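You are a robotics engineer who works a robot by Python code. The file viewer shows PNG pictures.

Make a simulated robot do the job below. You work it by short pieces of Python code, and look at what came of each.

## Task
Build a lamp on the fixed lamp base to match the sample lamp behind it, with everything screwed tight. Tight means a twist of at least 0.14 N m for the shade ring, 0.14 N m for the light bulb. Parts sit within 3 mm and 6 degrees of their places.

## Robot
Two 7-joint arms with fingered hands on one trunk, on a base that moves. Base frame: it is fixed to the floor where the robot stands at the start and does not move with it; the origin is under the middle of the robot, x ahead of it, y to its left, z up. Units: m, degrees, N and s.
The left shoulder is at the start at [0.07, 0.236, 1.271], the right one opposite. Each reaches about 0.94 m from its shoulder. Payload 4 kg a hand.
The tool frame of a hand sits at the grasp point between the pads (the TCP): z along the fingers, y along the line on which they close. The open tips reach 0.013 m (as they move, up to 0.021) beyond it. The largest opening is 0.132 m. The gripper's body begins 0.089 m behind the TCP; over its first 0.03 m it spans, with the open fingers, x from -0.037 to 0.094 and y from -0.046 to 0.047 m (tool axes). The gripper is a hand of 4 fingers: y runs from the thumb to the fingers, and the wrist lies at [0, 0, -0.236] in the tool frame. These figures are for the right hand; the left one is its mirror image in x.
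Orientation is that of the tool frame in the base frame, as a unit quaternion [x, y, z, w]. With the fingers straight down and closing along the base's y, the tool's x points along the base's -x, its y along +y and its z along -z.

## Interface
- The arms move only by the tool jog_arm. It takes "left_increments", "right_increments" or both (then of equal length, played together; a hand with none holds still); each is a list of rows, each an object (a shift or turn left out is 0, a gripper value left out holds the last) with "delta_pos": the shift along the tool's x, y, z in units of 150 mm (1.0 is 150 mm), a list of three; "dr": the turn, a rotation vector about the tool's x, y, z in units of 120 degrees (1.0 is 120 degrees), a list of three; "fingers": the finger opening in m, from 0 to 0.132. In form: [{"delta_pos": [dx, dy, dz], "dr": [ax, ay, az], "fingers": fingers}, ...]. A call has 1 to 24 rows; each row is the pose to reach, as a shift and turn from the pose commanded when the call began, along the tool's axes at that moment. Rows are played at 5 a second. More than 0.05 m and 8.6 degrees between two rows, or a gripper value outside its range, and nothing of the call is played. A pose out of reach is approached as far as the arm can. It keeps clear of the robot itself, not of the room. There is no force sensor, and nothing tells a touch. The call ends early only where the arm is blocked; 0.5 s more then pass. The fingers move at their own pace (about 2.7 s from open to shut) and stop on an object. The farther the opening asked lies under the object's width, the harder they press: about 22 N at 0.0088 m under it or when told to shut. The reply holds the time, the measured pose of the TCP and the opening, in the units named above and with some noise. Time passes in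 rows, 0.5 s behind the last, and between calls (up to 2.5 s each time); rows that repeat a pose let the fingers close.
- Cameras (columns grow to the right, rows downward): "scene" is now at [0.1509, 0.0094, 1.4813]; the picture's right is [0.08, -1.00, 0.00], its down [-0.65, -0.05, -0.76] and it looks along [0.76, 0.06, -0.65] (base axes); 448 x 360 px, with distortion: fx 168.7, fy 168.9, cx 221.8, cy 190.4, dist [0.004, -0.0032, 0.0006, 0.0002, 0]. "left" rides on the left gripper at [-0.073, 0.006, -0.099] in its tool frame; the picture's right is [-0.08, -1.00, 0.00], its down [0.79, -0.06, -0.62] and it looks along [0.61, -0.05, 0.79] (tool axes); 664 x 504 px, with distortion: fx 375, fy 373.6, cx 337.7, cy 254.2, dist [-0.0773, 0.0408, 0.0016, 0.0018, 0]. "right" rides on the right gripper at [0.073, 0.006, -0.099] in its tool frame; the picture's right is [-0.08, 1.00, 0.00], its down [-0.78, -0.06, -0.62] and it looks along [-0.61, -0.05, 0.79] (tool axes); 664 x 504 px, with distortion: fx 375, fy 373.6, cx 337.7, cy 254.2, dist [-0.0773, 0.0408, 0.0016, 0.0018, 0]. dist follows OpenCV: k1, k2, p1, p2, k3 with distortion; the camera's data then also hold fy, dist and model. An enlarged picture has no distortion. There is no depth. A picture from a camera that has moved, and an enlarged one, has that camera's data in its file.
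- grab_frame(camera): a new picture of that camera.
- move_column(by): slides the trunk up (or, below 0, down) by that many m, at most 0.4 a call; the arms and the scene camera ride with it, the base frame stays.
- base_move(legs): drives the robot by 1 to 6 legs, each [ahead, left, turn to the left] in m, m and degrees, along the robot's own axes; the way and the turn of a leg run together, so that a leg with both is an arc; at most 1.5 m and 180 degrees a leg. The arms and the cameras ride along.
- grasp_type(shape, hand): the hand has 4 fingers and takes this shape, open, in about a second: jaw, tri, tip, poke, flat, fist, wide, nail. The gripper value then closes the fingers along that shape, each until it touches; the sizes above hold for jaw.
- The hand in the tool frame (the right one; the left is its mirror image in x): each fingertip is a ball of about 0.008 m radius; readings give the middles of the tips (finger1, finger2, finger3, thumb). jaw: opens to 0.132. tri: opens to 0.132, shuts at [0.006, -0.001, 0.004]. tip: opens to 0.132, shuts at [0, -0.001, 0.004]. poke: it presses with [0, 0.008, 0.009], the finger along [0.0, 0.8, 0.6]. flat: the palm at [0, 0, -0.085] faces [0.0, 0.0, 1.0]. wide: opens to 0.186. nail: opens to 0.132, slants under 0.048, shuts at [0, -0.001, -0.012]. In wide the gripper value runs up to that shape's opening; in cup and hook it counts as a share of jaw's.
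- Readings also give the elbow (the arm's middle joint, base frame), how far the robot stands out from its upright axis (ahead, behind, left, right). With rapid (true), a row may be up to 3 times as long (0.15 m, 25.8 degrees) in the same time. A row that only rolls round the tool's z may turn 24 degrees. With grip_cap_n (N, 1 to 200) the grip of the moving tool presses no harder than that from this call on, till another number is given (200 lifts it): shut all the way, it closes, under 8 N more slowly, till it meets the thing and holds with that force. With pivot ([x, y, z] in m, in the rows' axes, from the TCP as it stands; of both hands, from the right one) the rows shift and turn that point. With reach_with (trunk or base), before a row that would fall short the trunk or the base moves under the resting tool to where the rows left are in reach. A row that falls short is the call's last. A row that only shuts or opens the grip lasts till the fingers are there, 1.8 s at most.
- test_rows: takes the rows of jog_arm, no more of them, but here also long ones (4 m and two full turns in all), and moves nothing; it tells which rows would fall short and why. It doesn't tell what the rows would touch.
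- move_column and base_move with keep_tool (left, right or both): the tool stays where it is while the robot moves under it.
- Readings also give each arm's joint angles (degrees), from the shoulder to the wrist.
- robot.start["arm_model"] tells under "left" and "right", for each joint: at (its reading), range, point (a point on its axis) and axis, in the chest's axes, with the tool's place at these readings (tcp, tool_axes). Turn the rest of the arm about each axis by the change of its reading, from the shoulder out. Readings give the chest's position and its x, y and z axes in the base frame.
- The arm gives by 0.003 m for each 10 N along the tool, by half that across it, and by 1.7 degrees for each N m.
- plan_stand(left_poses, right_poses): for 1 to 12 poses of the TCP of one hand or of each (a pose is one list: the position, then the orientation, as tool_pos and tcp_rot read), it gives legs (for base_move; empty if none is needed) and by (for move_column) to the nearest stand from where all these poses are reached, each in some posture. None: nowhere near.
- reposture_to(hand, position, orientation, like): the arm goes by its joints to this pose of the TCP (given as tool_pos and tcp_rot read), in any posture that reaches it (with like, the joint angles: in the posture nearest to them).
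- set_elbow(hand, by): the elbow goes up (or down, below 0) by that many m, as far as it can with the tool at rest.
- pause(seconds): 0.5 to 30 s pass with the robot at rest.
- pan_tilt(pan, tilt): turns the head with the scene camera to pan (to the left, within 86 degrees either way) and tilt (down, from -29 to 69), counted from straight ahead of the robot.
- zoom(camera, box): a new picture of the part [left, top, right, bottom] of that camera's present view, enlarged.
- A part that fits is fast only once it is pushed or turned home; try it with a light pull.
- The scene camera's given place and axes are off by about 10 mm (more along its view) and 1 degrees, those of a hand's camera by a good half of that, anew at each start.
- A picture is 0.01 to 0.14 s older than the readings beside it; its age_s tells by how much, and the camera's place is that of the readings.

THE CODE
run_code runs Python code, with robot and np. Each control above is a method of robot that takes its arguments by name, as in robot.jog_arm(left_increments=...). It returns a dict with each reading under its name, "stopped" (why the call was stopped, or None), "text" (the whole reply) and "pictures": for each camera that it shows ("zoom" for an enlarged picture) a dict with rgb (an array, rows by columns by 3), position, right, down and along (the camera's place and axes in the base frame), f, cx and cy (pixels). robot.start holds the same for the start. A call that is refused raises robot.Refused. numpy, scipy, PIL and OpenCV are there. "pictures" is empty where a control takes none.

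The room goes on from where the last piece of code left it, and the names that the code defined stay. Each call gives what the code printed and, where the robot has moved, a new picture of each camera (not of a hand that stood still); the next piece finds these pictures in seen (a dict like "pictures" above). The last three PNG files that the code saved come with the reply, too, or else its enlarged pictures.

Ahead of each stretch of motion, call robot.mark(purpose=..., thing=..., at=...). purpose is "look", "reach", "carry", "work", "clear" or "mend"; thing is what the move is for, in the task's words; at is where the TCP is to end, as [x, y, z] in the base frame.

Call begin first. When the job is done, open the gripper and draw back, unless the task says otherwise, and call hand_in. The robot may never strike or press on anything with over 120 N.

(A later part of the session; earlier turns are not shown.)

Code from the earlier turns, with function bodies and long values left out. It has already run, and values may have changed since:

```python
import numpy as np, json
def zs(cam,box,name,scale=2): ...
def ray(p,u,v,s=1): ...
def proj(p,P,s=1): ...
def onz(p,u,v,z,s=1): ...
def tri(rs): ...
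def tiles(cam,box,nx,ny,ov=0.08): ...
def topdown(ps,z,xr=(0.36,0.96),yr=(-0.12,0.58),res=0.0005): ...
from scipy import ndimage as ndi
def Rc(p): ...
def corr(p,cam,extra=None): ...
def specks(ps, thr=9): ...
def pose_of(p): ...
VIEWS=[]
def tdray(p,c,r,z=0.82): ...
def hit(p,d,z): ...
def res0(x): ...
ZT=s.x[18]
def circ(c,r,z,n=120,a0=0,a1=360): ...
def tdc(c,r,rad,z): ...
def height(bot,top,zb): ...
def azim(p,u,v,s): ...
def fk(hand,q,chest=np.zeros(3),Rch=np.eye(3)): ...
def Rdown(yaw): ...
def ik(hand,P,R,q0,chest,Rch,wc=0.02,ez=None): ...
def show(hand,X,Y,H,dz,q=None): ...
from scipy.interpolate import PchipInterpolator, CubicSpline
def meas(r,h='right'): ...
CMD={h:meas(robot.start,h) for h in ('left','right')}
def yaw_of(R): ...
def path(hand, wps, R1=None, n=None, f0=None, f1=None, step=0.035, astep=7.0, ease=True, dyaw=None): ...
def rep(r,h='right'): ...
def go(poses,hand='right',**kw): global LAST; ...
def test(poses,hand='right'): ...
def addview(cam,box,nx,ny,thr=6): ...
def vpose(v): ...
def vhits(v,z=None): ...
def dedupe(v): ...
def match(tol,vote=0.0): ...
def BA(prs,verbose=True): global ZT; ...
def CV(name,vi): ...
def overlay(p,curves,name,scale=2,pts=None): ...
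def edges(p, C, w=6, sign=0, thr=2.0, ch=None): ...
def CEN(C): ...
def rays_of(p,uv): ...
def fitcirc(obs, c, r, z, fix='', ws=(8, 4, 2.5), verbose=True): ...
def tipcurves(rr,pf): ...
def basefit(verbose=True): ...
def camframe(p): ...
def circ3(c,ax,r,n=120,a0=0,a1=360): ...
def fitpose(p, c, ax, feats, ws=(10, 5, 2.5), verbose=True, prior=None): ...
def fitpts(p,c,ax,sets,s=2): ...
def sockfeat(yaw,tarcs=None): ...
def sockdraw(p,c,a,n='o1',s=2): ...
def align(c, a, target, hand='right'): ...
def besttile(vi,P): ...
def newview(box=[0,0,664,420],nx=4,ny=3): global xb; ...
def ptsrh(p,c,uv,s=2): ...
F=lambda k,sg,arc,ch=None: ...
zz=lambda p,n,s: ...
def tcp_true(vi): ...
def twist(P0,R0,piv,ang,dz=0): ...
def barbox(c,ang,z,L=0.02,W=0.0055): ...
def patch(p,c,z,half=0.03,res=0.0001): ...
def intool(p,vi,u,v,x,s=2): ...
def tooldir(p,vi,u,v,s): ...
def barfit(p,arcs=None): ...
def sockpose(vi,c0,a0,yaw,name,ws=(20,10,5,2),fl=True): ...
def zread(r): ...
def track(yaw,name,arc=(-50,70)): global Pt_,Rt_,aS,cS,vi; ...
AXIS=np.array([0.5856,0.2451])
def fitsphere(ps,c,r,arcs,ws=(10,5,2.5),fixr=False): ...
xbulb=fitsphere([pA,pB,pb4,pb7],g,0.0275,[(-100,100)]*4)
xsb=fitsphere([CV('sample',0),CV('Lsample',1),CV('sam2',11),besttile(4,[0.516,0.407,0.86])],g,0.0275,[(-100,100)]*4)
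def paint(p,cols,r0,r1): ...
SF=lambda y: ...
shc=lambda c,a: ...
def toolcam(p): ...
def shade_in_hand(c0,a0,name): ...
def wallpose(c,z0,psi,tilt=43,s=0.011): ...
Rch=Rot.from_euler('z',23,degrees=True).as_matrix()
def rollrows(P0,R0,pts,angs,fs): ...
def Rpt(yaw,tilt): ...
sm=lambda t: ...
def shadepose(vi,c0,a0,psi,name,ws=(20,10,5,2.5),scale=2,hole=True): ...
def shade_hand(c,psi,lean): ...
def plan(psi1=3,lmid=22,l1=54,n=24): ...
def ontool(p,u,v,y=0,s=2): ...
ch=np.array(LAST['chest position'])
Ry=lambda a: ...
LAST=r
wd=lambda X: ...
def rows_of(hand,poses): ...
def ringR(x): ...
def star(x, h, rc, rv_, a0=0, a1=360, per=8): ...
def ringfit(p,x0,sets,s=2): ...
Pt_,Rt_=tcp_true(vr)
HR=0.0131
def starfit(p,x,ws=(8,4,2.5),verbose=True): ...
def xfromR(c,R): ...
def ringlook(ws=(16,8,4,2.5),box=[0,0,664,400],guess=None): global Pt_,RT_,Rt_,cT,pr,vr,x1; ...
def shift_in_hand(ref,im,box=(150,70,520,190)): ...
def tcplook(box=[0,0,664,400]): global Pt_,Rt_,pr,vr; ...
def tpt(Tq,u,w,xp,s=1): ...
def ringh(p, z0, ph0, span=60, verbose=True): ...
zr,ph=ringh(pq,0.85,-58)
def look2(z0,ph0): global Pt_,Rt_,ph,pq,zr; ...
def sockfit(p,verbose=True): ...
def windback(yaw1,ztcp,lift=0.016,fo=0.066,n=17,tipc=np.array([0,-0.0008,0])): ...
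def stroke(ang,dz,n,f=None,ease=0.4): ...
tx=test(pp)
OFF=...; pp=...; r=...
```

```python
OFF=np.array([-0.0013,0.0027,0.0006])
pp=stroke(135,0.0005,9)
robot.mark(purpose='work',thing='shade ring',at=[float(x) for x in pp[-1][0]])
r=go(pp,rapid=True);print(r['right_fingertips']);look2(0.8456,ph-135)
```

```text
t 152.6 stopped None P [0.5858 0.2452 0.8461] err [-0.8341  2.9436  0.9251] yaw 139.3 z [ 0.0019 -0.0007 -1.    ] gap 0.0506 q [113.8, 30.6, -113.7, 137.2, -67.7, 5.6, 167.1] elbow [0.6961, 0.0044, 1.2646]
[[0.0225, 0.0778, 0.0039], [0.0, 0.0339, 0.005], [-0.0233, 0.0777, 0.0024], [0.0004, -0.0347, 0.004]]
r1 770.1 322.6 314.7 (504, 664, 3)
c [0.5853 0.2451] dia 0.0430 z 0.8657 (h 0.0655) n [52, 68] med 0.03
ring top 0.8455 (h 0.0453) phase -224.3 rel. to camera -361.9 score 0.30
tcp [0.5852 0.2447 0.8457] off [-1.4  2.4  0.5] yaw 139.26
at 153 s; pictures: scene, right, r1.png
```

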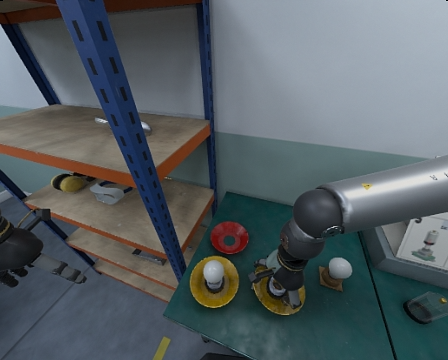

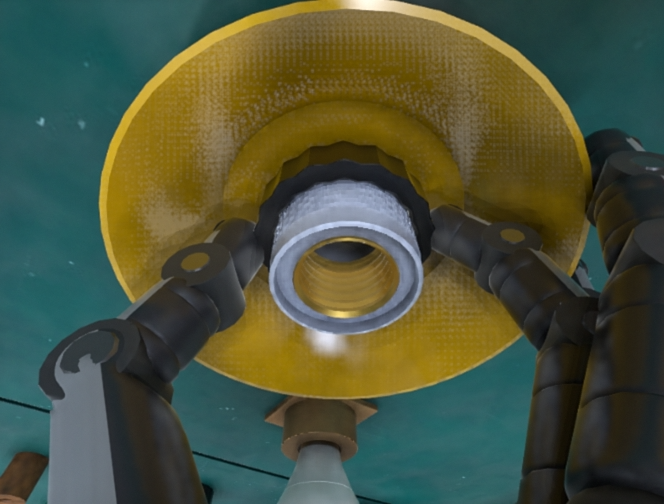

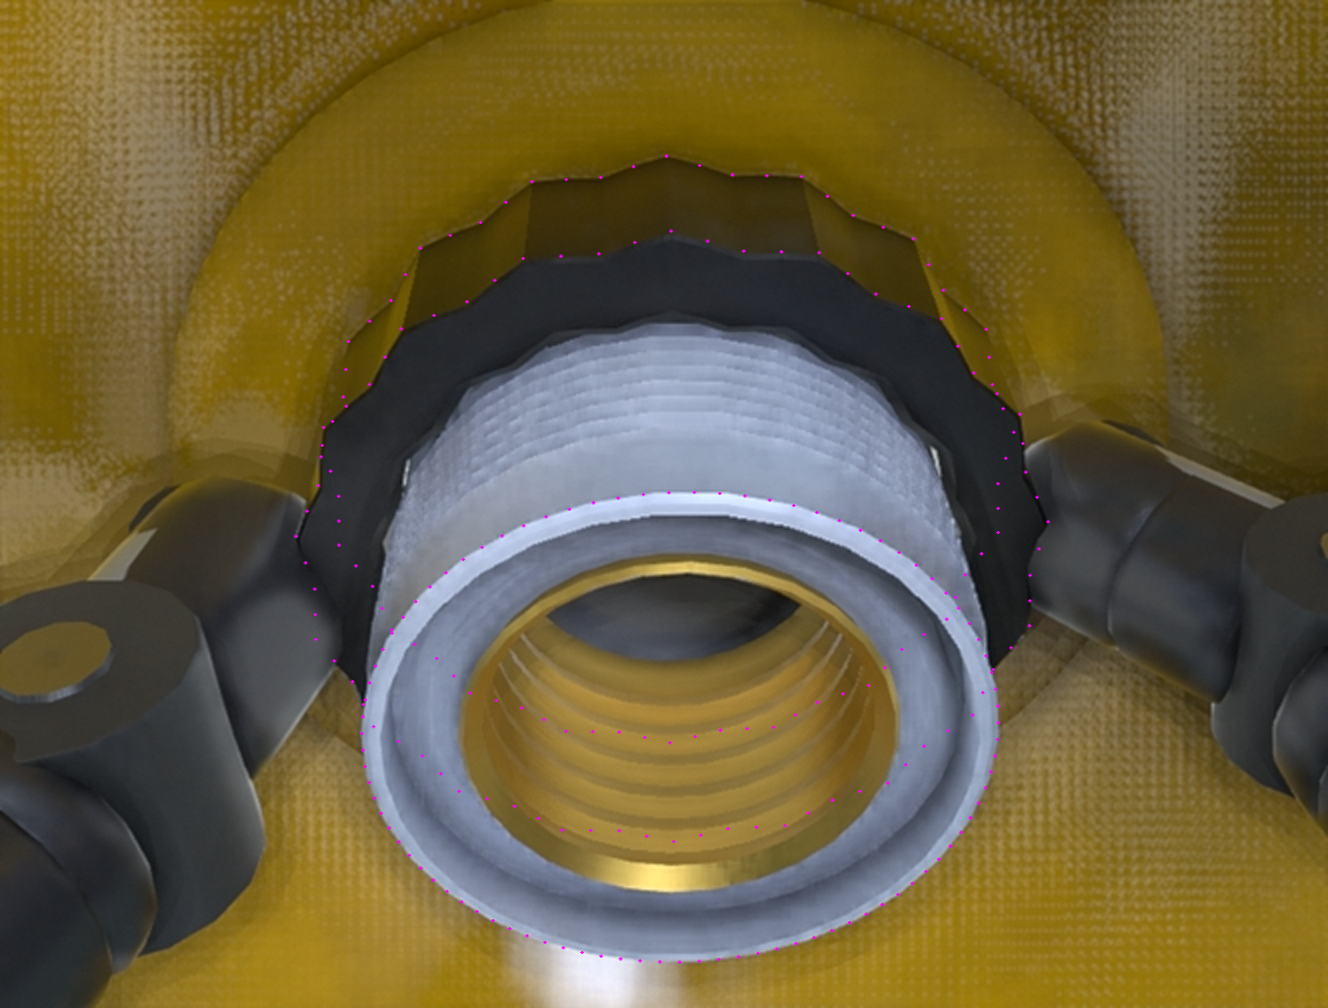

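```python
OFF=np.array([-0.0014,0.0027,0.0008])
pp=windback(399.7,0.8466,lift=0.018,tipc=np.array([0,-0.0003,0]),n=15)
tx=test(pp);print(tx)
if tx.startswith('every'):
    robot.mark(purpose='reach',thing='shade ring',at=[float(x) for x in pp[-1][0]])
    r=go(pp,rapid=True);print(r['right_fingertips']);look2(0.8455,ph+260)
    P0,R0=CMD['right'];OFF=Pt_-P0
    P1=np.r_[AXIS,0.8462]-R0@[0,-0.0003,0]-OFF;print((P1-P0)*1000)
    if np.linalg.norm(P1-P0)<0.002:
        robot.mark(purpose='work',thing='shade ring',at=[float(x) for x in P1])
        r=go([(P1,R0,0.025)]*4,grip_cap_n=12);print(r['right_fingertips'])
        pp=stroke(70,0.0003,7);r=go(pp,rapid=True);print(r['right_fingertips']);look2(0.8453,ph-70)
```

```text
every row is in reach
right fingertips at the last pose, as now bent (base frame): [[0.653, 0.2, 0.843], [0.607, 0.219, 0.842], [0.617, 0.171, 0.844], [0.563, 0.272, 0.843]]
t 157.6 stopped None P [0.5871 0.2448 0.8476] err [-0.0916  2.6308  1.8   ] yaw 39.6 z [ 0.0038  0.0014 -1.    ] gap 0.0631 q [121.6, 27.2, -122.7, 137.6, -58.4, 6.8, -92.5] elbow [0.6823, 0.0166, 1.306]
[[0.0222, 0.1022, -0.0124], [-0.0006, 0.0395, 0.0046], [-0.0225, 0.1031, -0.0134], [-0.0007, -0.0411, 0.0031]]
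r1 770.1 322.6 314.7 (504, 664, 3)
c [0.5844 0.2455] dia 0.0430 z 0.8655 (h 0.0653) n [50, 68] med 0.03
ring top 0.8455 (h 0.0453) phase 35.4 rel. to camera -1.5 score 0.16
tcp [0.586  0.2452 0.8469] off [-1.2  3.   1.1] yaw 39.63
[-0.2097 -0.2883 -0.6866]
t 158.9 stopped None P [0.5865 0.2444 0.8462] err [-0.482   2.5191  1.0866] yaw 39.3 z [ 0.0038  0.0013 -1.    ] gap 0.0504 q [121.4, 27.4, -122.9, 137.6, -58.4, 6.5, -92.4] elbow [0.6838, 0.0159, 1.3013]
[[0.0233, 0.0939, -0.0049], [-0.0003, 0.0306, 0.005], [-0.0232, 0.094, -0.0043], [0.0002, -0.0372, 0.0031]]
t 160.7 stopped None P [0.5852 0.2442 0.8459] err [-1.439   2.3473  1.0866] yaw -30.5 z [ 0.0033 -0.003  -1.    ] gap 0.0502 q [118.9, 28.1, -120.1, 137.6, -61.5, 5.9, -22.3] elbow [0.6872, 0.0143, 1.2933]
[[0.0229, 0.0781, 0.003], [-0.0002, 0.032, 0.0047], [-0.0233, 0.082, 0.0025], [-0.0004, -0.0358, 0.0033]]
r1 770.1 322.6 314.7 (504, 664, 3)
c [0.5852 0.2458] dia 0.0430 z 0.8665 (h 0.0663) n [51, 68] med 0.03
ring top 0.8419 (h 0.0417) phase -44.5 rel. to camera -10.8 score 0.10
tcp [0.5855 0.2442 0.8452] off [-1.2  2.3  0.4] yaw -30.47
at 161 s; pictures: scene, right, r1.png
```

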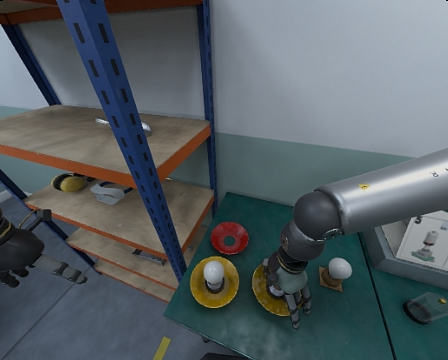

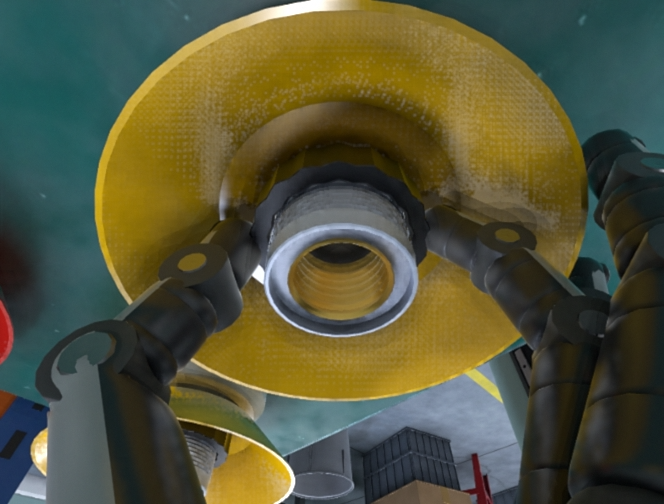

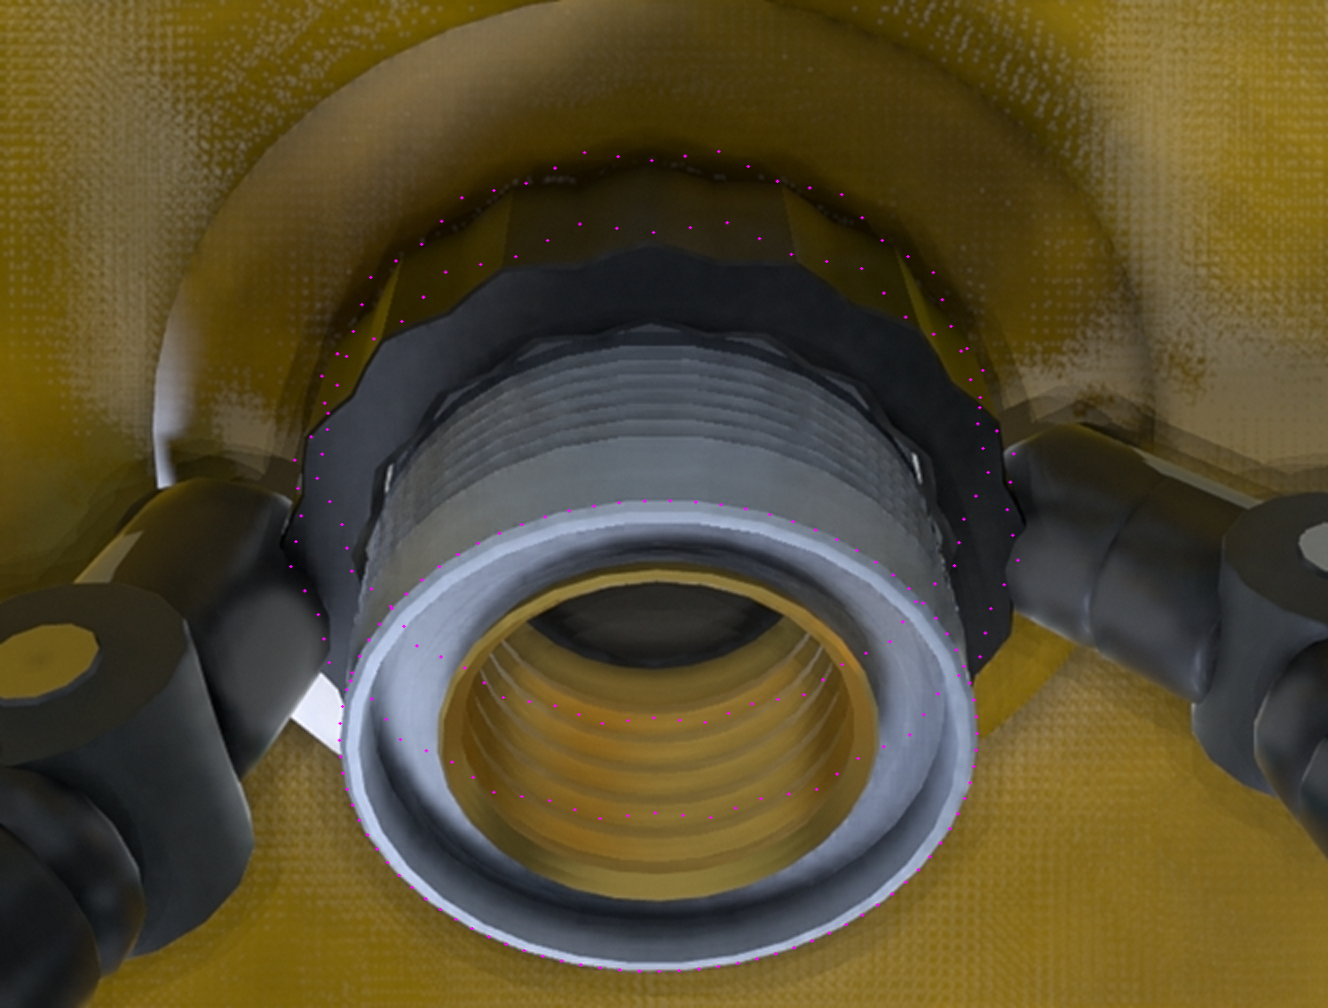

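```python
def ringh(p,z0,ph0,span=60,verbose=True):
    im=p['rgb'].astype(np.float32);g=ndi.gaussian_filter(im[...,:2].mean(2),0.7);yb=ndi.gaussian_filter((im[...,0]+im[...,1]+4)/(2*im[...,2]+im[...,0]+im[...,1]+8),0.7)
    ca=np.degrees(np.arctan2(*(p['position'][:2]-AXIS)[::-1]))
    def score(z,ph):
        t=0
        for h,rc,rv_ in ((HR,0.0291,0.028),(0,0.0289,0.0278)):
            X=star(np.r_[AXIS,z,0,0,np.radians(ph)],h,rc,rv_,per=6);az=(np.degrees(np.arctan2(X[:,1]-AXIS[1],X[:,0]-AXIS[0]))-ca+180)%360-180;X=X[abs(az)<span]
            a=proj(p,X);c=proj(p,np.r_[AXIS,z])[0];n_=a-c;n_/=np.linalg.norm(n_,axis=1,keepdims=True)
            m=lambda I,L:ndi.map_coordinates(I,[L[:,1],L[:,0]],order=1)
            t+=(np.log(m(g,a+n_*1.2)+10)-np.log(m(g,a-n_*1.2)+10)).mean() if h else 2*(m(yb,a+n_*1.2)-m(yb,a-n_*1.2)).mean()
        return t
    G=[(score(z,ph),z,ph) for z in np.arange(z0-0.0015,z0+0.0016,0.0003) for ph in np.arange(ph0-10,ph0+10,1.)]
    _,z,ph=max(G);G=[(score(z_,p_),z_,p_) for z_ in np.arange(z-0.0004,z+0.00041,0.0001) for p_ in np.arange(ph-1.2,ph+1.21,0.1)];sc,z,ph=max(G)
    if verbose: print('ring top %.4f (h %.4f) phase %.1f rel. to camera %.1f score %.2f'%(z,z-ZT,ph,(ph-ca+180)%360-180,sc))
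    return z,ph
look2(0.8453,-34.6)
pp=stroke(35,0.0001,5);robot.mark(purpose='work',thing='shade ring',at=[float(x) for x in pp[-1][0]])
r=go(pp,rapid=True);print(r['right_fingertips']);look2(0.8451,ph-30)
```

```text
r1 770.1 322.6 314.7 (504, 664, 3)
c [0.5852 0.2458] dia 0.0430 z 0.8665 (h 0.0663) n [51, 68] med 0.03
ring top 0.8446 (h 0.0444) phase -34.1 rel. to camera -0.4 score 0.26
tcp [0.5855 0.2442 0.8452] off [-1.2  2.3  0.4] yaw -30.47
t 162.0 stopped None P [0.5857 0.2445 0.8459] err [-0.8178  2.5137  1.1866] yaw -64.4 z [-0.0017  0.0011 -1.    ] gap 0.0508 q [117.8, 29.0, -118.6, 137.3, -62.8, 6.3, 11.1] elbow [0.6883, 0.0099, 1.2861]
[[0.0229, 0.0781, 0.003], [0.0, 0.0329, 0.0057], [-0.0233, 0.082, 0.0025], [-0.0004, -0.0358, 0.0033]]
r1 770.1 322.6 314.7 (504, 664, 3)
c [0.5847 0.2457] dia 0.0430 z 0.8659 (h 0.0657) n [52, 68] med 0.02
ring top 0.8447 (h 0.0445) phase -58.4 rel. to camera 8.3 score 0.33
tcp [0.586  0.244  0.8452] off [-0.6  2.   0.5] yaw -64.48
at 162 s; pictures: scene, right, r1.png
```

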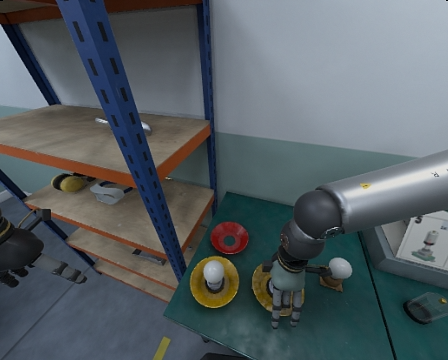

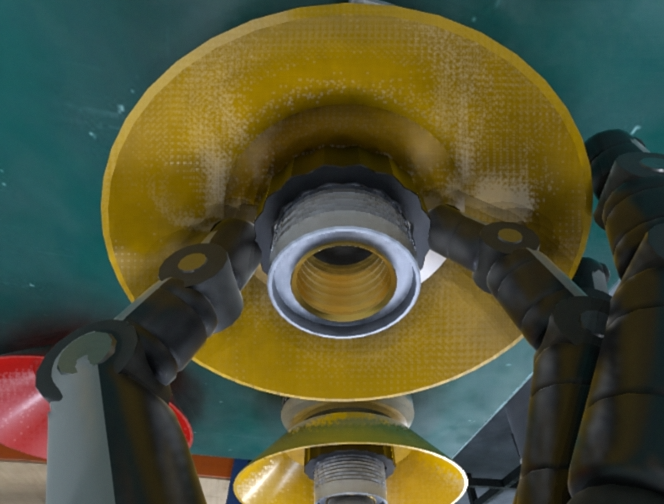

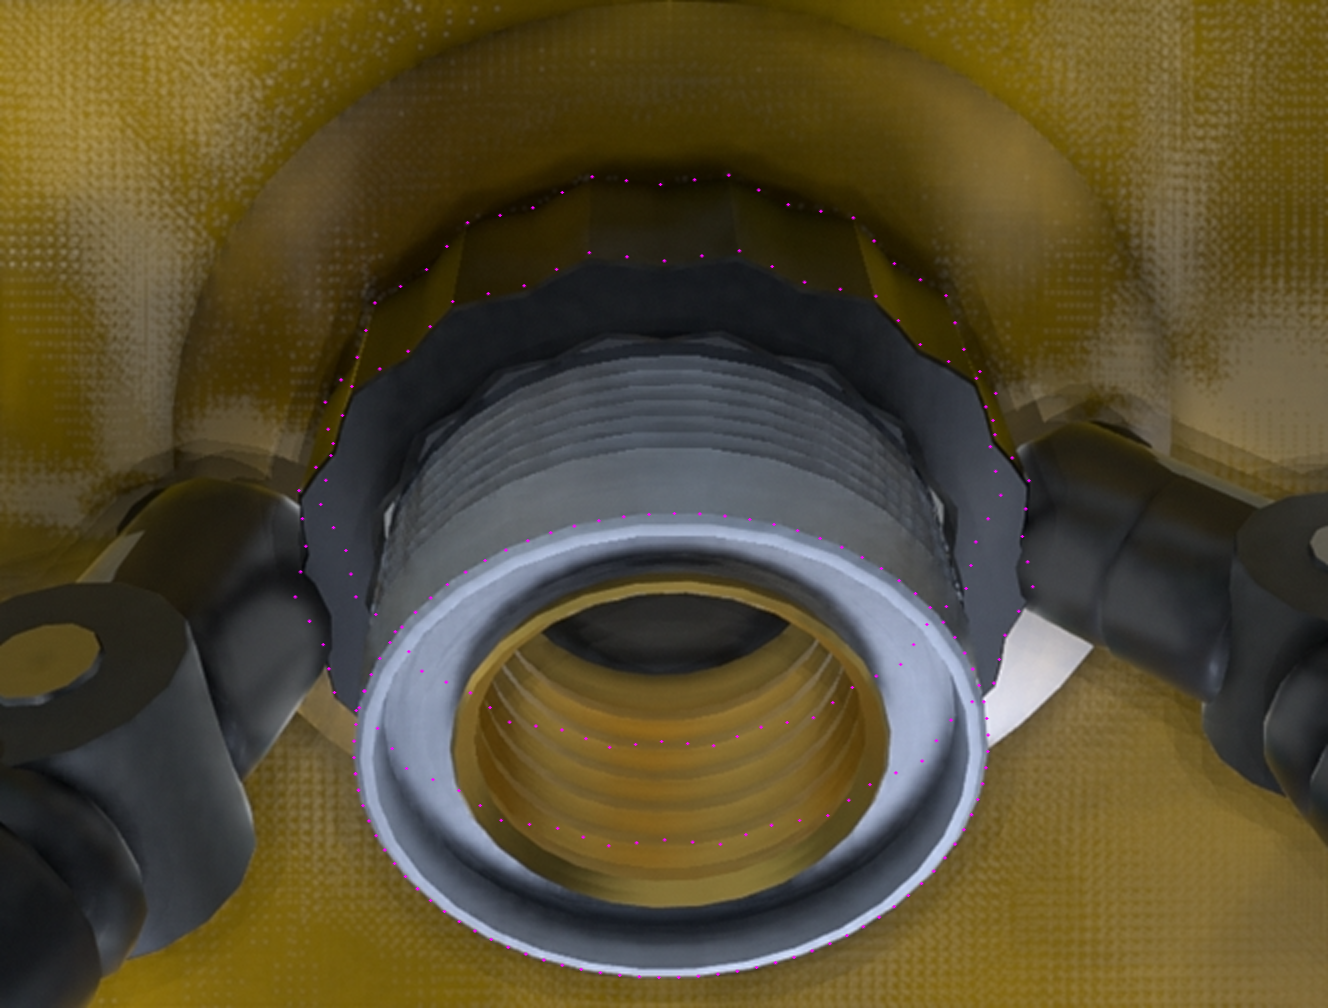

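```python
pp=stroke(8,0,3);r=go(pp);print(r['right_fingertips'],'cmd yaw %.2f'%np.degrees(np.arctan2(CMD['right'][1][1,0],CMD['right'][1][0,0])));look2(0.8449,ph-3)
```

```text
t 162.9 stopped None P [0.5851 0.2406 0.8462] err [-1.403  -1.4255  1.4866] yaw -72.5 z [ 0.0016 -0.0012 -1.    ] gap 0.0501 q [117.5, 29.2, -118.2, 137.5, -63.6, 6.2, 19.3] elbow [0.6893, 0.0075, 1.2839]
[[0.0229, 0.0781, 0.003], [0.0001, 0.0322, 0.0047], [-0.0233, 0.082, 0.0025], [-0.0004, -0.0358, 0.0033]] cmd yaw -73.30
r1 770.1 322.6 314.7 (504, 664, 3)
c [0.5854 0.2468] dia 0.0430 z 0.8658 (h 0.0656) n [52, 52] med 0.03
ring top 0.8448 (h 0.0446) phase -57.9 rel. to camera 17.3 score 0.38
tcp [0.5867 0.2401 0.8452] off [ 0.2 -2.   0.5] yaw -72.55
at 163 s; pictures: scene, right, r1.png
```

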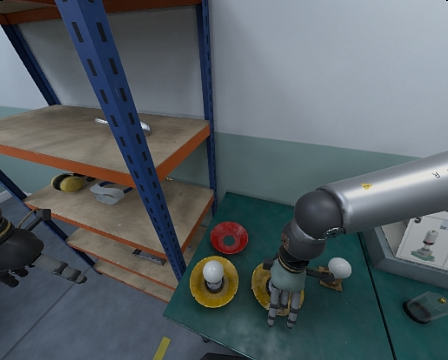

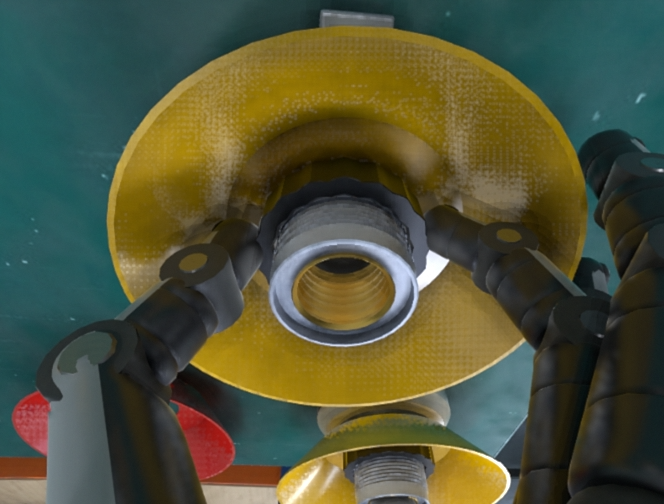

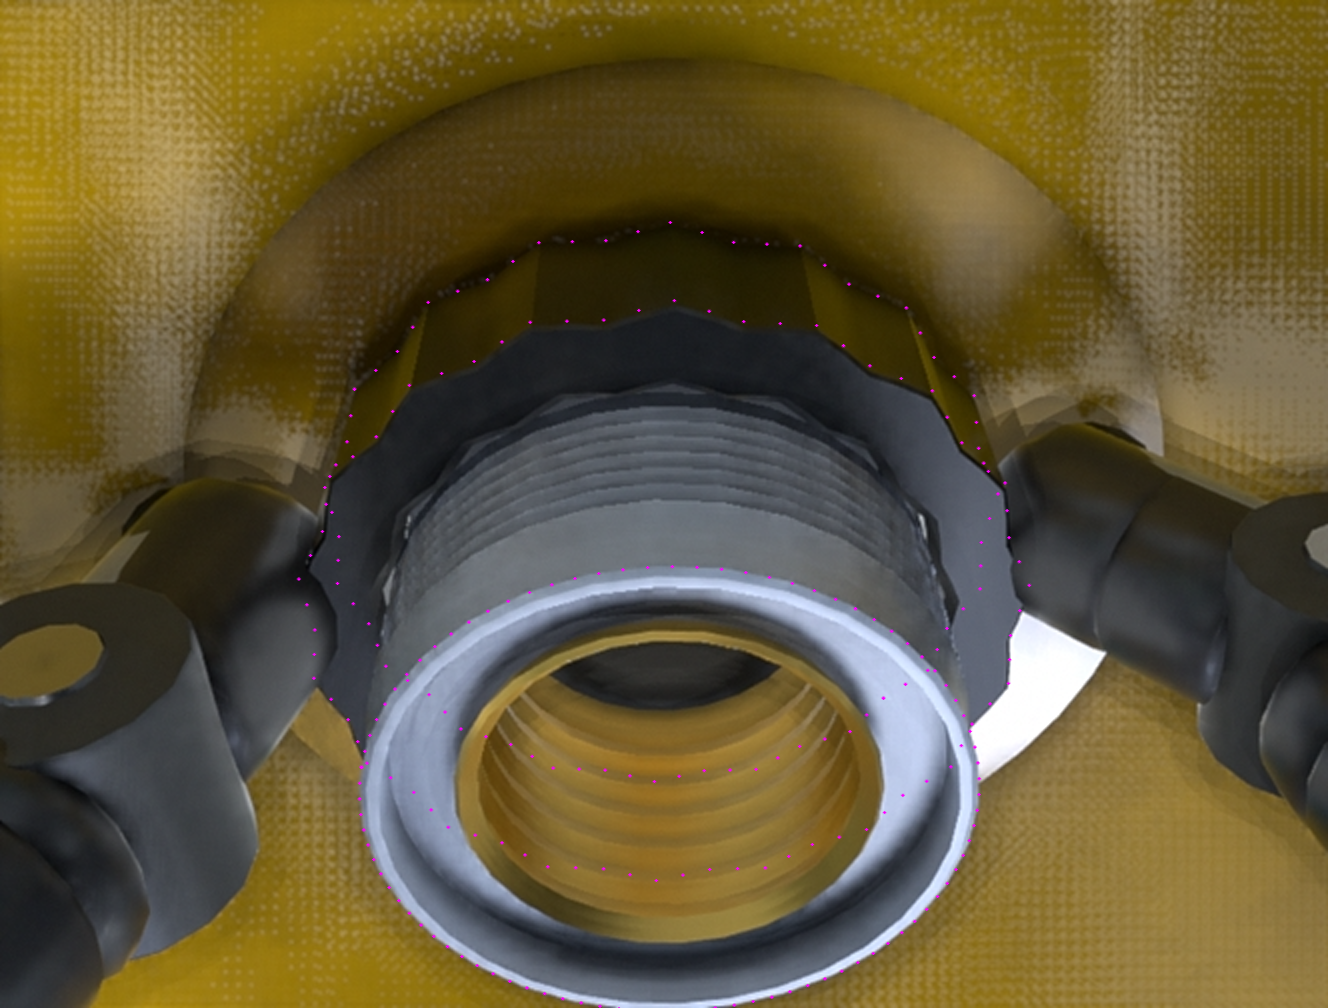

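```python
P0,R0=CMD['right']
robot.mark(purpose='clear',thing='shade ring',at=[float(x) for x in P0+[0,0,0.04]])
r=go([(P0,R0,0.064)]);print(r['right_fingertips']);look2(0.8449,ph)
zs('scene',[310,245,370,300],'s1',2)
```

```text
t 164.4 stopped None P [0.5846 0.245  0.846 ] err [-1.903   2.9745  1.2866] yaw -73.5 z [ 0.0016 -0.0012 -1.    ] gap 0.0618 q [117.4, 29.0, -118.0, 137.4, -63.5, 6.2, 20.4] elbow [0.6892, 0.0091, 1.2831]
[[0.0229, 0.1004, -0.0095], [0.0002, 0.0385, 0.0053], [-0.0221, 0.1013, -0.0112], [-0.0008, -0.0408, 0.0028]]
r1 770.1 322.6 314.7 (504, 664, 3)
c [0.5841 0.2458] dia 0.0430 z 0.8659 (h 0.0656) n [51, 68] med 0.03
ring top 0.8447 (h 0.0445) phase -57.9 rel. to camera 18.6 score 0.26
tcp [0.5855 0.2438 0.8461] off [-1.   1.8  1.3] yaw -73.60
s1 1102.3 -547.1 -355.1 (358, 448, 3)
at 164 s; pictures: scene, right, r1.png, s1.png
```

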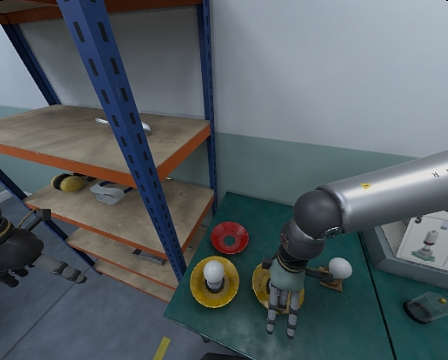

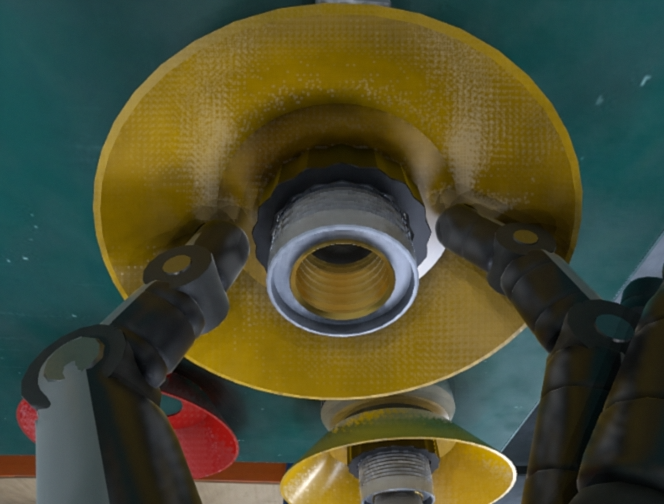

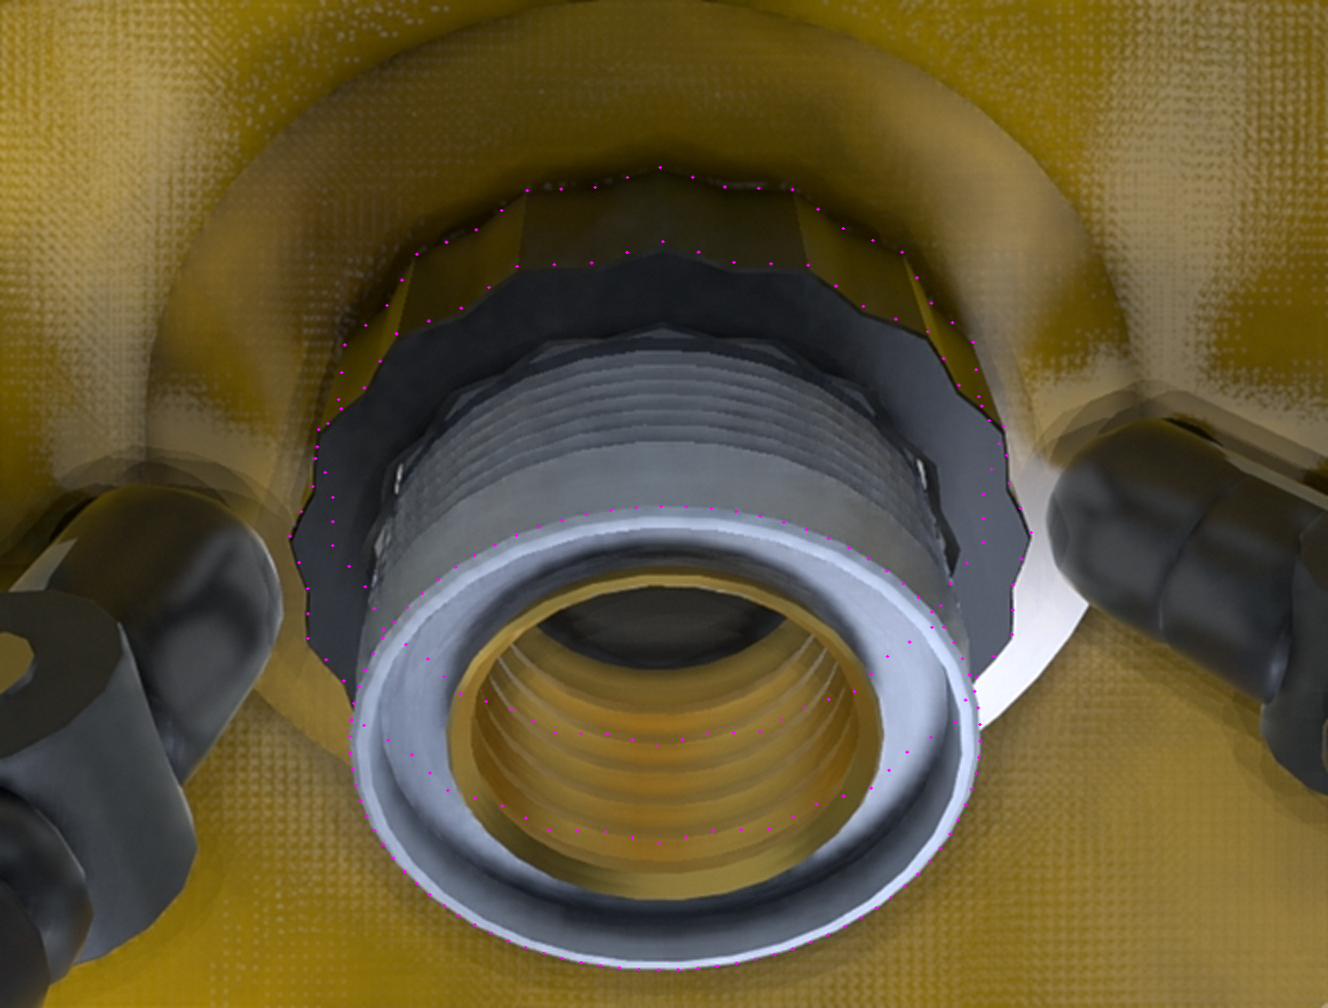

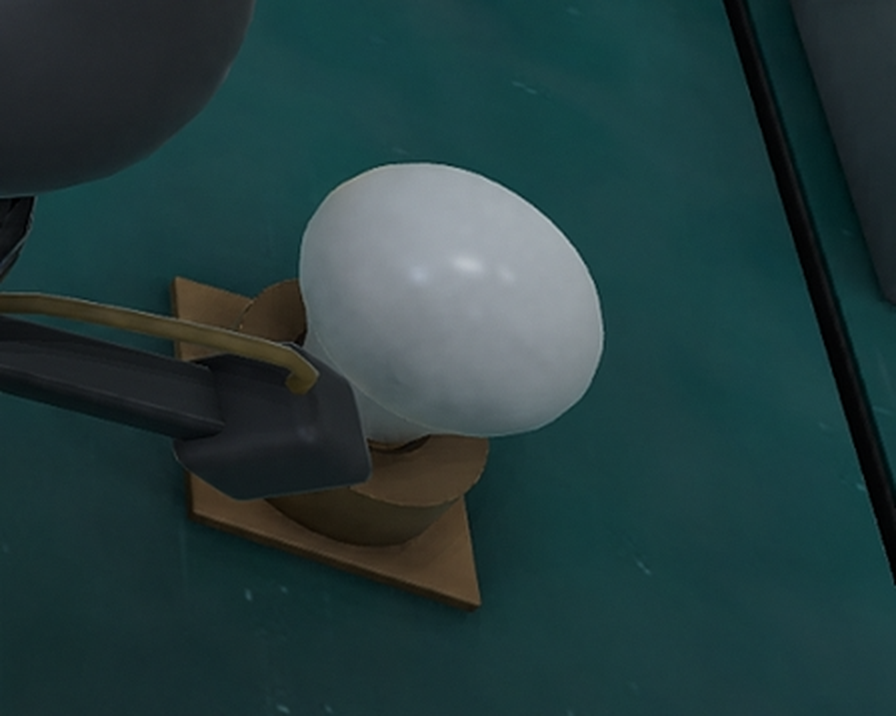

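```python
print(xbulb,xsb)
BULB=np.array([0.7077,0.1016,0.8746])
P0,R0=CMD['right'];yaw0=np.degrees(np.arctan2(R0[1,0],R0[0,0]))%360
Pe=np.r_[BULB[:2]-OFF[:2],0.925]
W=np.array([P0,P0+[0,0,0.02],P0+[0.002,-0.002,0.045],[0.62,0.205,0.928],[0.675,0.135,0.94],Pe])
d=np.r_[0,np.cumsum(np.linalg.norm(np.diff(W,axis=0),axis=1))];sp=PchipInterpolator(d/d[-1],W)
n=16;tt=np.arange(1,n+1)/n;ss=0.4*tt+0.6*sm(tt);pp=[]
for ti,si in zip(tt,ss):
    u=np.clip((ti-0.12)/0.88,0,1);pp.append((sp(si),Rdown(yaw0+(455-yaw0)*(0.5*u+0.5*sm(u))),0.064 if ti<0.3 else 0.074))
print(test(pp));q=np.array(LAST['right_joint angles'])
for P,R,f in pp:
    q,e,pts=ik('right',P,R,q,ch,Rch)
    tips=[P+R@t_ for t_ in ([0,0.045,0.005],[0,-0.045,0.004],[0.023,0.102,-0.011],[-0.023,0.102,-0.011])]
    print(P.round(3),q.round(0),'bulb gap %.3f'%min(np.linalg.norm(t_-BULB)-0.0354 for t_ in tips))
```

```text
[0.7077 0.1016 0.8746 0.0273] [0.5167 0.4071 0.9076 0.0275]
right hand would fall short: row 15, 16 (row 15: joint 3, 7 at its end (1 is at the shoulder); short by 0.005 m and 3.0 degrees; another posture of the arm reaches the last pose; with reach_with the robot looks for a place from which the rows are in reach)
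right fingertips at the last pose, as now bent (base frame): [[0.805, 0.132, 0.937], [0.745, 0.104, 0.922], [0.809, 0.087, 0.938], [0.666, 0.098, 0.923]]
[0.587 0.242 0.853] [ 118.   30. -118.  137.  -64.    7.   20.] bulb gap 0.139
[0.587 0.242 0.863] [ 120.   30. -117.  138.  -64.    9.   20.] bulb gap 0.138
[0.587 0.241 0.878] [ 122.   30. -117.  138.  -64.   12.   12.] bulb gap 0.142
[0.589 0.24  0.892] [ 124.   31. -116.  138.  -64.   15.    2.] bulb gap 0.147
[0.595 0.233 0.906] [ 127.   33. -116.  138.  -65.   17.  -11.] bulb gap 0.141
[0.606 0.22  0.919] [ 129.   37. -116.  138.  -66.   19.  -27.] bulb gap 0.112
[0.619 0.206 0.927] [ 131.   40. -118.  138.  -67.   21.  -44.] bulb gap 0.082
[0.63  0.192 0.932] [ 132.   43. -119.  137.  -69.   22.  -63.] bulb gap 0.057
[0.642 0.177 0.936] [ 134.   46. -121.  137.  -70.   22.  -82.] bulb gap 0.043
[0.655 0.16  0.938] [ 135.   49. -122.  136.  -72.   22. -101.] bulb gap 0.034
[0.666 0.145 0.94 ] [ 136.   51. -124.  135.  -74.   22. -120.] bulb gap 0.027
[0.678 0.132 0.94 ] [ 137.   53. -126.  133.  -75.   22. -137.] bulb gap 0.025
[0.688 0.121 0.937] [ 137.   55. -127.  132.  -76.   21. -153.] bulb gap 0.026
[0.696 0.111 0.933] [ 137.   57. -128.  131.  -77.   20. -167.] bulb gap 0.027
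[0.704 0.104 0.928] [ 150.   47. -147.  132.  -62.   21. -172.] bulb gap 0.028
[0.709 0.099 0.925] [ 149.   44. -147.  135.  -60.   19. -172.] bulb gap 0.029
at 164 s; pictures: scene
```

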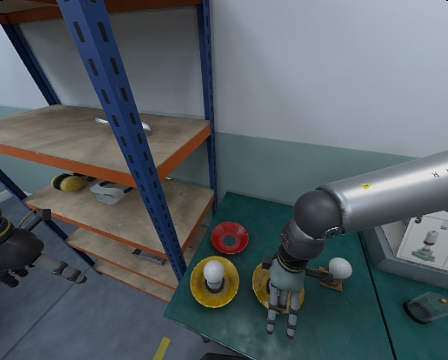

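```python
pp=[]
for ti,si in zip(tt,ss):
    u=np.clip((ti-0.12)/0.88,0,1);pp.append((sp(si),Rdown(yaw0+(428-yaw0)*(0.5*u+0.5*sm(u))),0.064 if ti<0.3 else 0.074))
tx=test(pp);print(tx)
if tx.startswith('every'):
    robot.mark(purpose='reach',thing='light bulb',at=[float(BULB[0]),float(BULB[1]),0.879])
    r=go(pp,rapid=True);print(r['right_fingertips'])
    vr=newview([0,0,664,420],4,3);Pt_,Rt_=tcp_true(vr);print('tcp',Pt_.round(4),'off',((Pt_-CMD['right'][0])*1000).round(1))
    v=addview('scene',[175,200,365,358],3,3);dedupe(v);BA(match(0.002,0.008),False);BA(match(0.0012),False);vs=len(VIEWS)-1
    zs('right',[190,0,490,260],'r1',2);pr=CV('r1',vr)
    zs('scene',[310,245,370,300],'s1',2);ps=CV('s1',vs)
    zs('scene',[185,250,310,320],'s2',2)
```

```text
every row is in reach
right fingertips at the last pose, as now bent (base frame): [[0.808, 0.085, 0.937], [0.742, 0.087, 0.922], [0.792, 0.042, 0.938], [0.669, 0.116, 0.923]]
t 168.2 stopped None P [0.7075 0.1007 0.926 ] err [-1.3903  2.0883  1.    ] yaw 67.7 z [-0.0022  0.0033 -1.    ] gap 0.0736 q [139.4, 57.7, -132.4, 129.7, -75.6, 19.5, -159.9] elbow [0.6137, -0.1702, 1.2942]
[[0.0226, 0.1022, -0.0131], [-0.0003, 0.0447, 0.0039], [-0.0235, 0.0979, -0.0088], [0.0002, -0.0471, 0.0041]]
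right 146 specks; view 53
view 53 extra [ 0.55 -0.15 -0.82  0.45  0.75 -0.28] matches 391 ZT 0.8002 base [0.5856 0.2452] cal [-3.  -0.4  2.7 -5.4  7.2  6.5]
tcp [0.7061 0.1008 0.9252] off [-2.8  2.2  0.2]
scene 366 specks; view 54
r1 697.2 328.8 493.4 (504, 664, 3)
s1 1102.3 -547.1 -355.1 (358, 448, 3)
s2 605.6 132.0 -159.2 (358, 448, 3)
at 168 s; pictures: scene, right, r1.png, s1.png, s2.png
```

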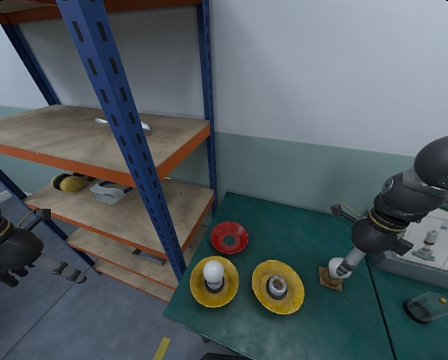

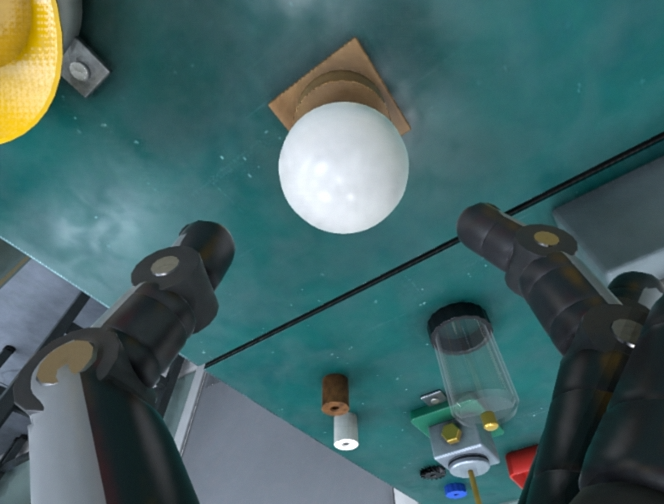

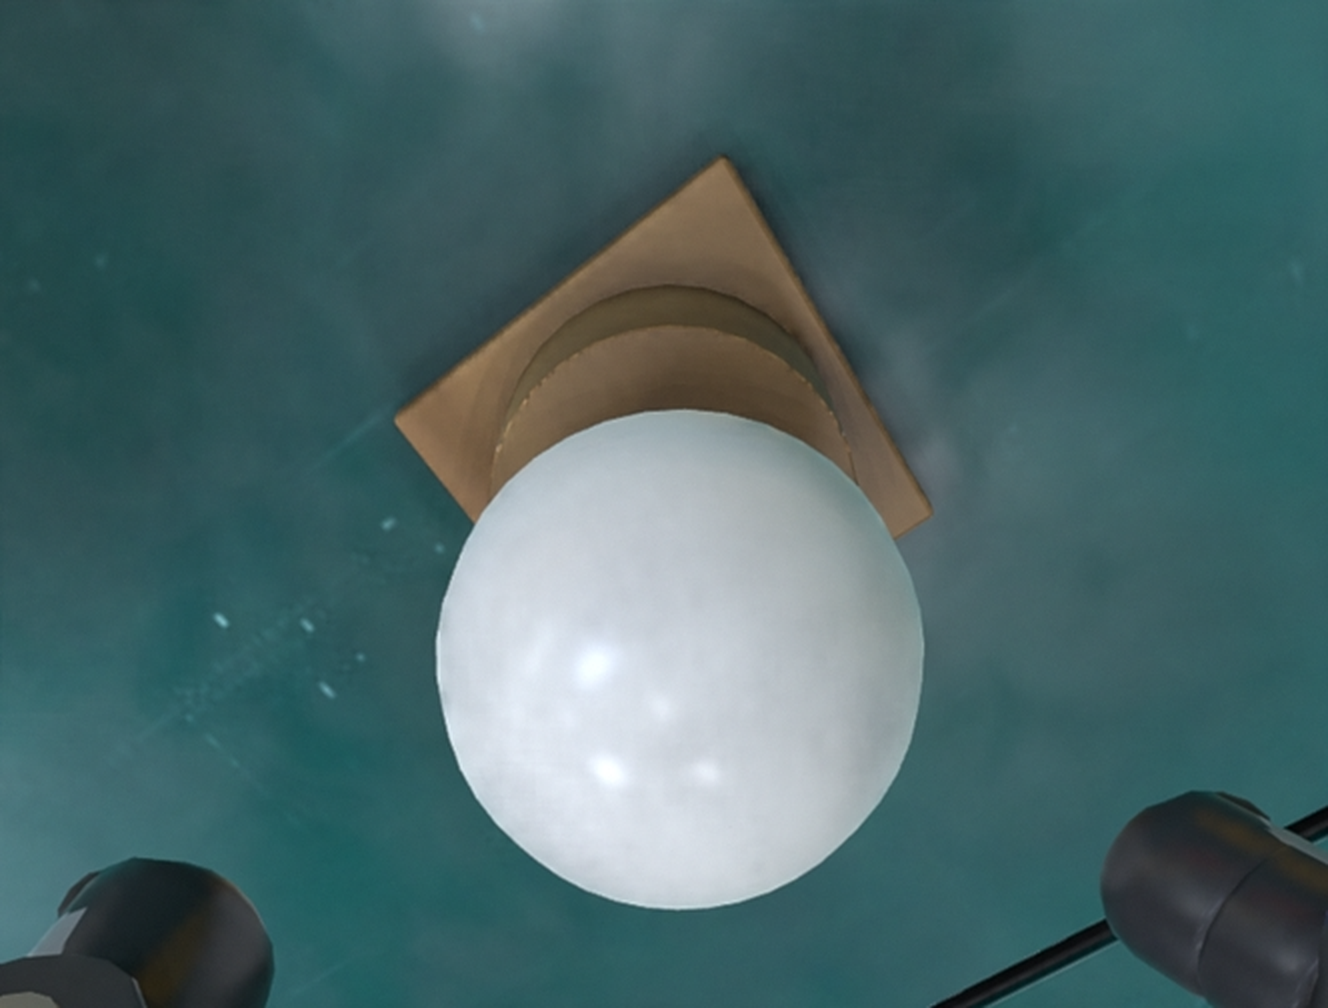

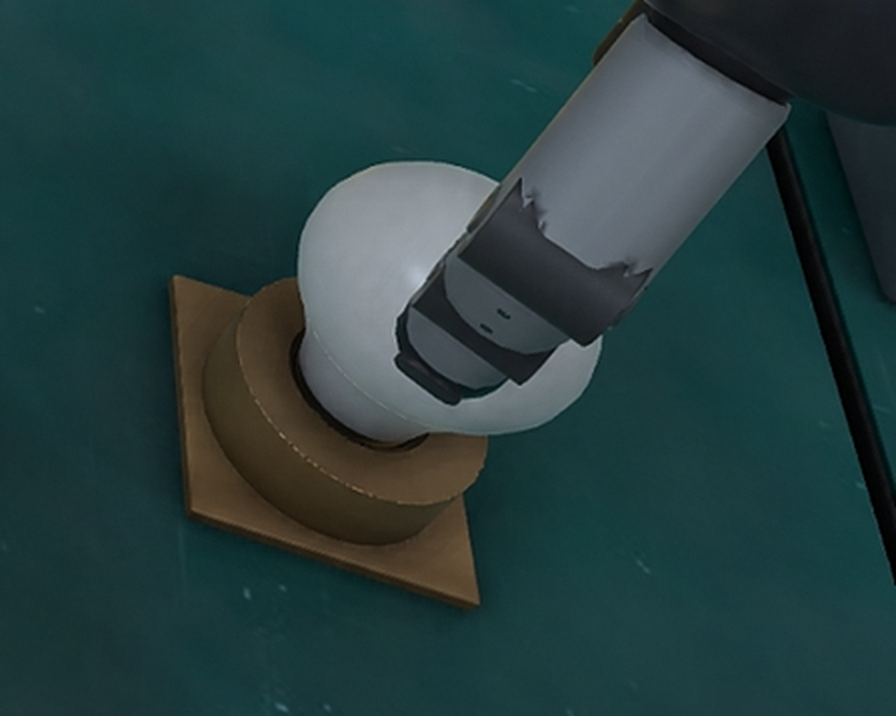

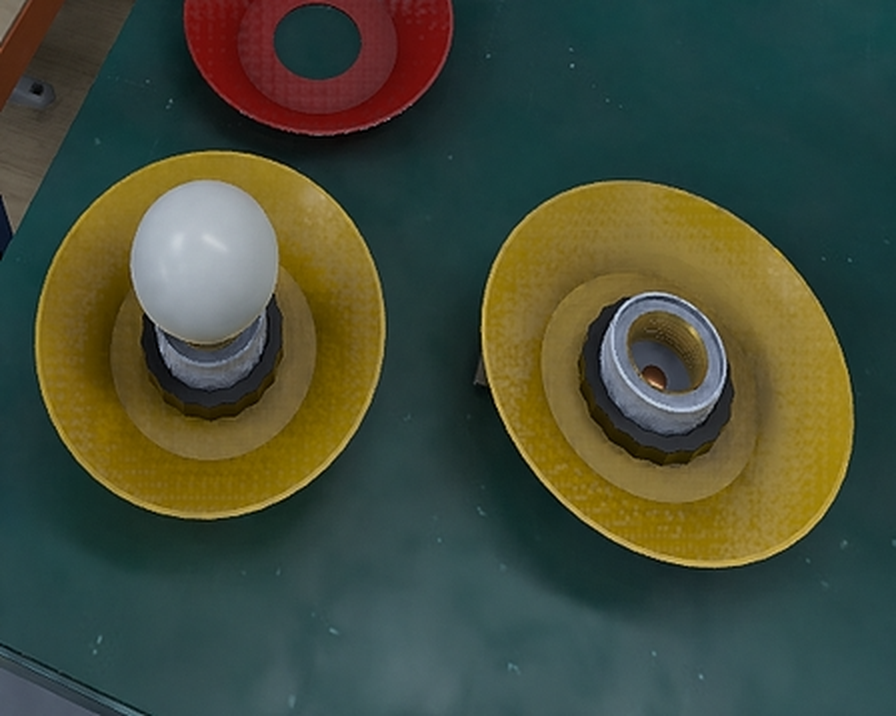

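```python
xbl=fitsphere([pr,ps],BULB,0.0274,[(0,359),(-100,-40)],ws=(10,5,2.5))
xh=fitcirc([(pr,-1,[(10,125)],(1,0,0)),(ps,-1,[(130,250)],(1,0,0))],BULB[:2],0.0245,0.826,ws=(14,8,4,2))
overlay(ps,[circ(xh[:2],xh[2],xh[3],90)],'s1',2)
BULB=xbl[:3];P0,R0=CMD['right'];OFFB=Pt_-P0
Pg=BULB-R0@[0,-0.0008,0.0040]-OFFB;print(Pg)
pp=path('right',[Pg+[0,0,0.02],Pg],n=6,f0=0.074,f1=0.068)
r=go(pp);print(r['right_fingertips'])
vr=newview([0,0,664,420],4,3);Pt_,Rt_=tcp_true(vr);print('tcp',Pt_.round(4),'off',((Pt_-CMD['right'][0])*1000).round(1))
zs('right',[190,40,490,340],'r1',2);pr=CV('r1',vr)
xb2=fitsphere([pr],BULB,xbl[3],[(-150,150)],ws=(10,5,2.5),fixr=True)
print('bulb in tool',Rt_.T@(xb2[:3]-Pt_),Rt_.T@(BULB-Pt_))
```

```text
sphere [0.708  0.1015 0.8739] h 0.0737 dia 0.0550 [80, 80] med 0.06
c [0.708  0.1016] dia 0.0518 z 0.8285 (h 0.0283) n [46, 48] med 0.06
[0.7115 0.099  0.8777]
t 169.8 stopped None P [0.7094 0.1014 0.8802] err [-2.0594  2.4125  2.4838] yaw 67.7 z [-0.0028  0.0005 -1.    ] gap 0.068 q [133.6, 57.1, -135.4, 128.9, -70.7, 12.8, -159.9] elbow [0.6296, -0.1611, 1.2768]
[[0.0226, 0.0998, -0.0096], [0.0003, 0.0419, 0.004], [-0.0228, 0.0971, -0.0072], [0.0001, -0.044, 0.0037]]
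right 116 specks; view 55
view 55 extra [-0.26 -0.75 -0.98 -0.17 -0.34 -0.35] matches 418 ZT 0.8002 base [0.5856 0.2452] cal [-3.  -0.4  2.6 -5.4  7.1  6.6]
tcp [0.71   0.1015 0.8791] off [-1.5  2.5  1.4]
r1 610.5 329.0 362.1 (504, 664, 3)
sphere [0.7079 0.1014 0.8739] h 0.0737 dia 0.0550 [80] med 0.05
bulb in tool [-0.0009 -0.0019  0.0052] [-0.0008 -0.0019  0.0052]
at 170 s; pictures: scene, right, s1.png, r1.png
```

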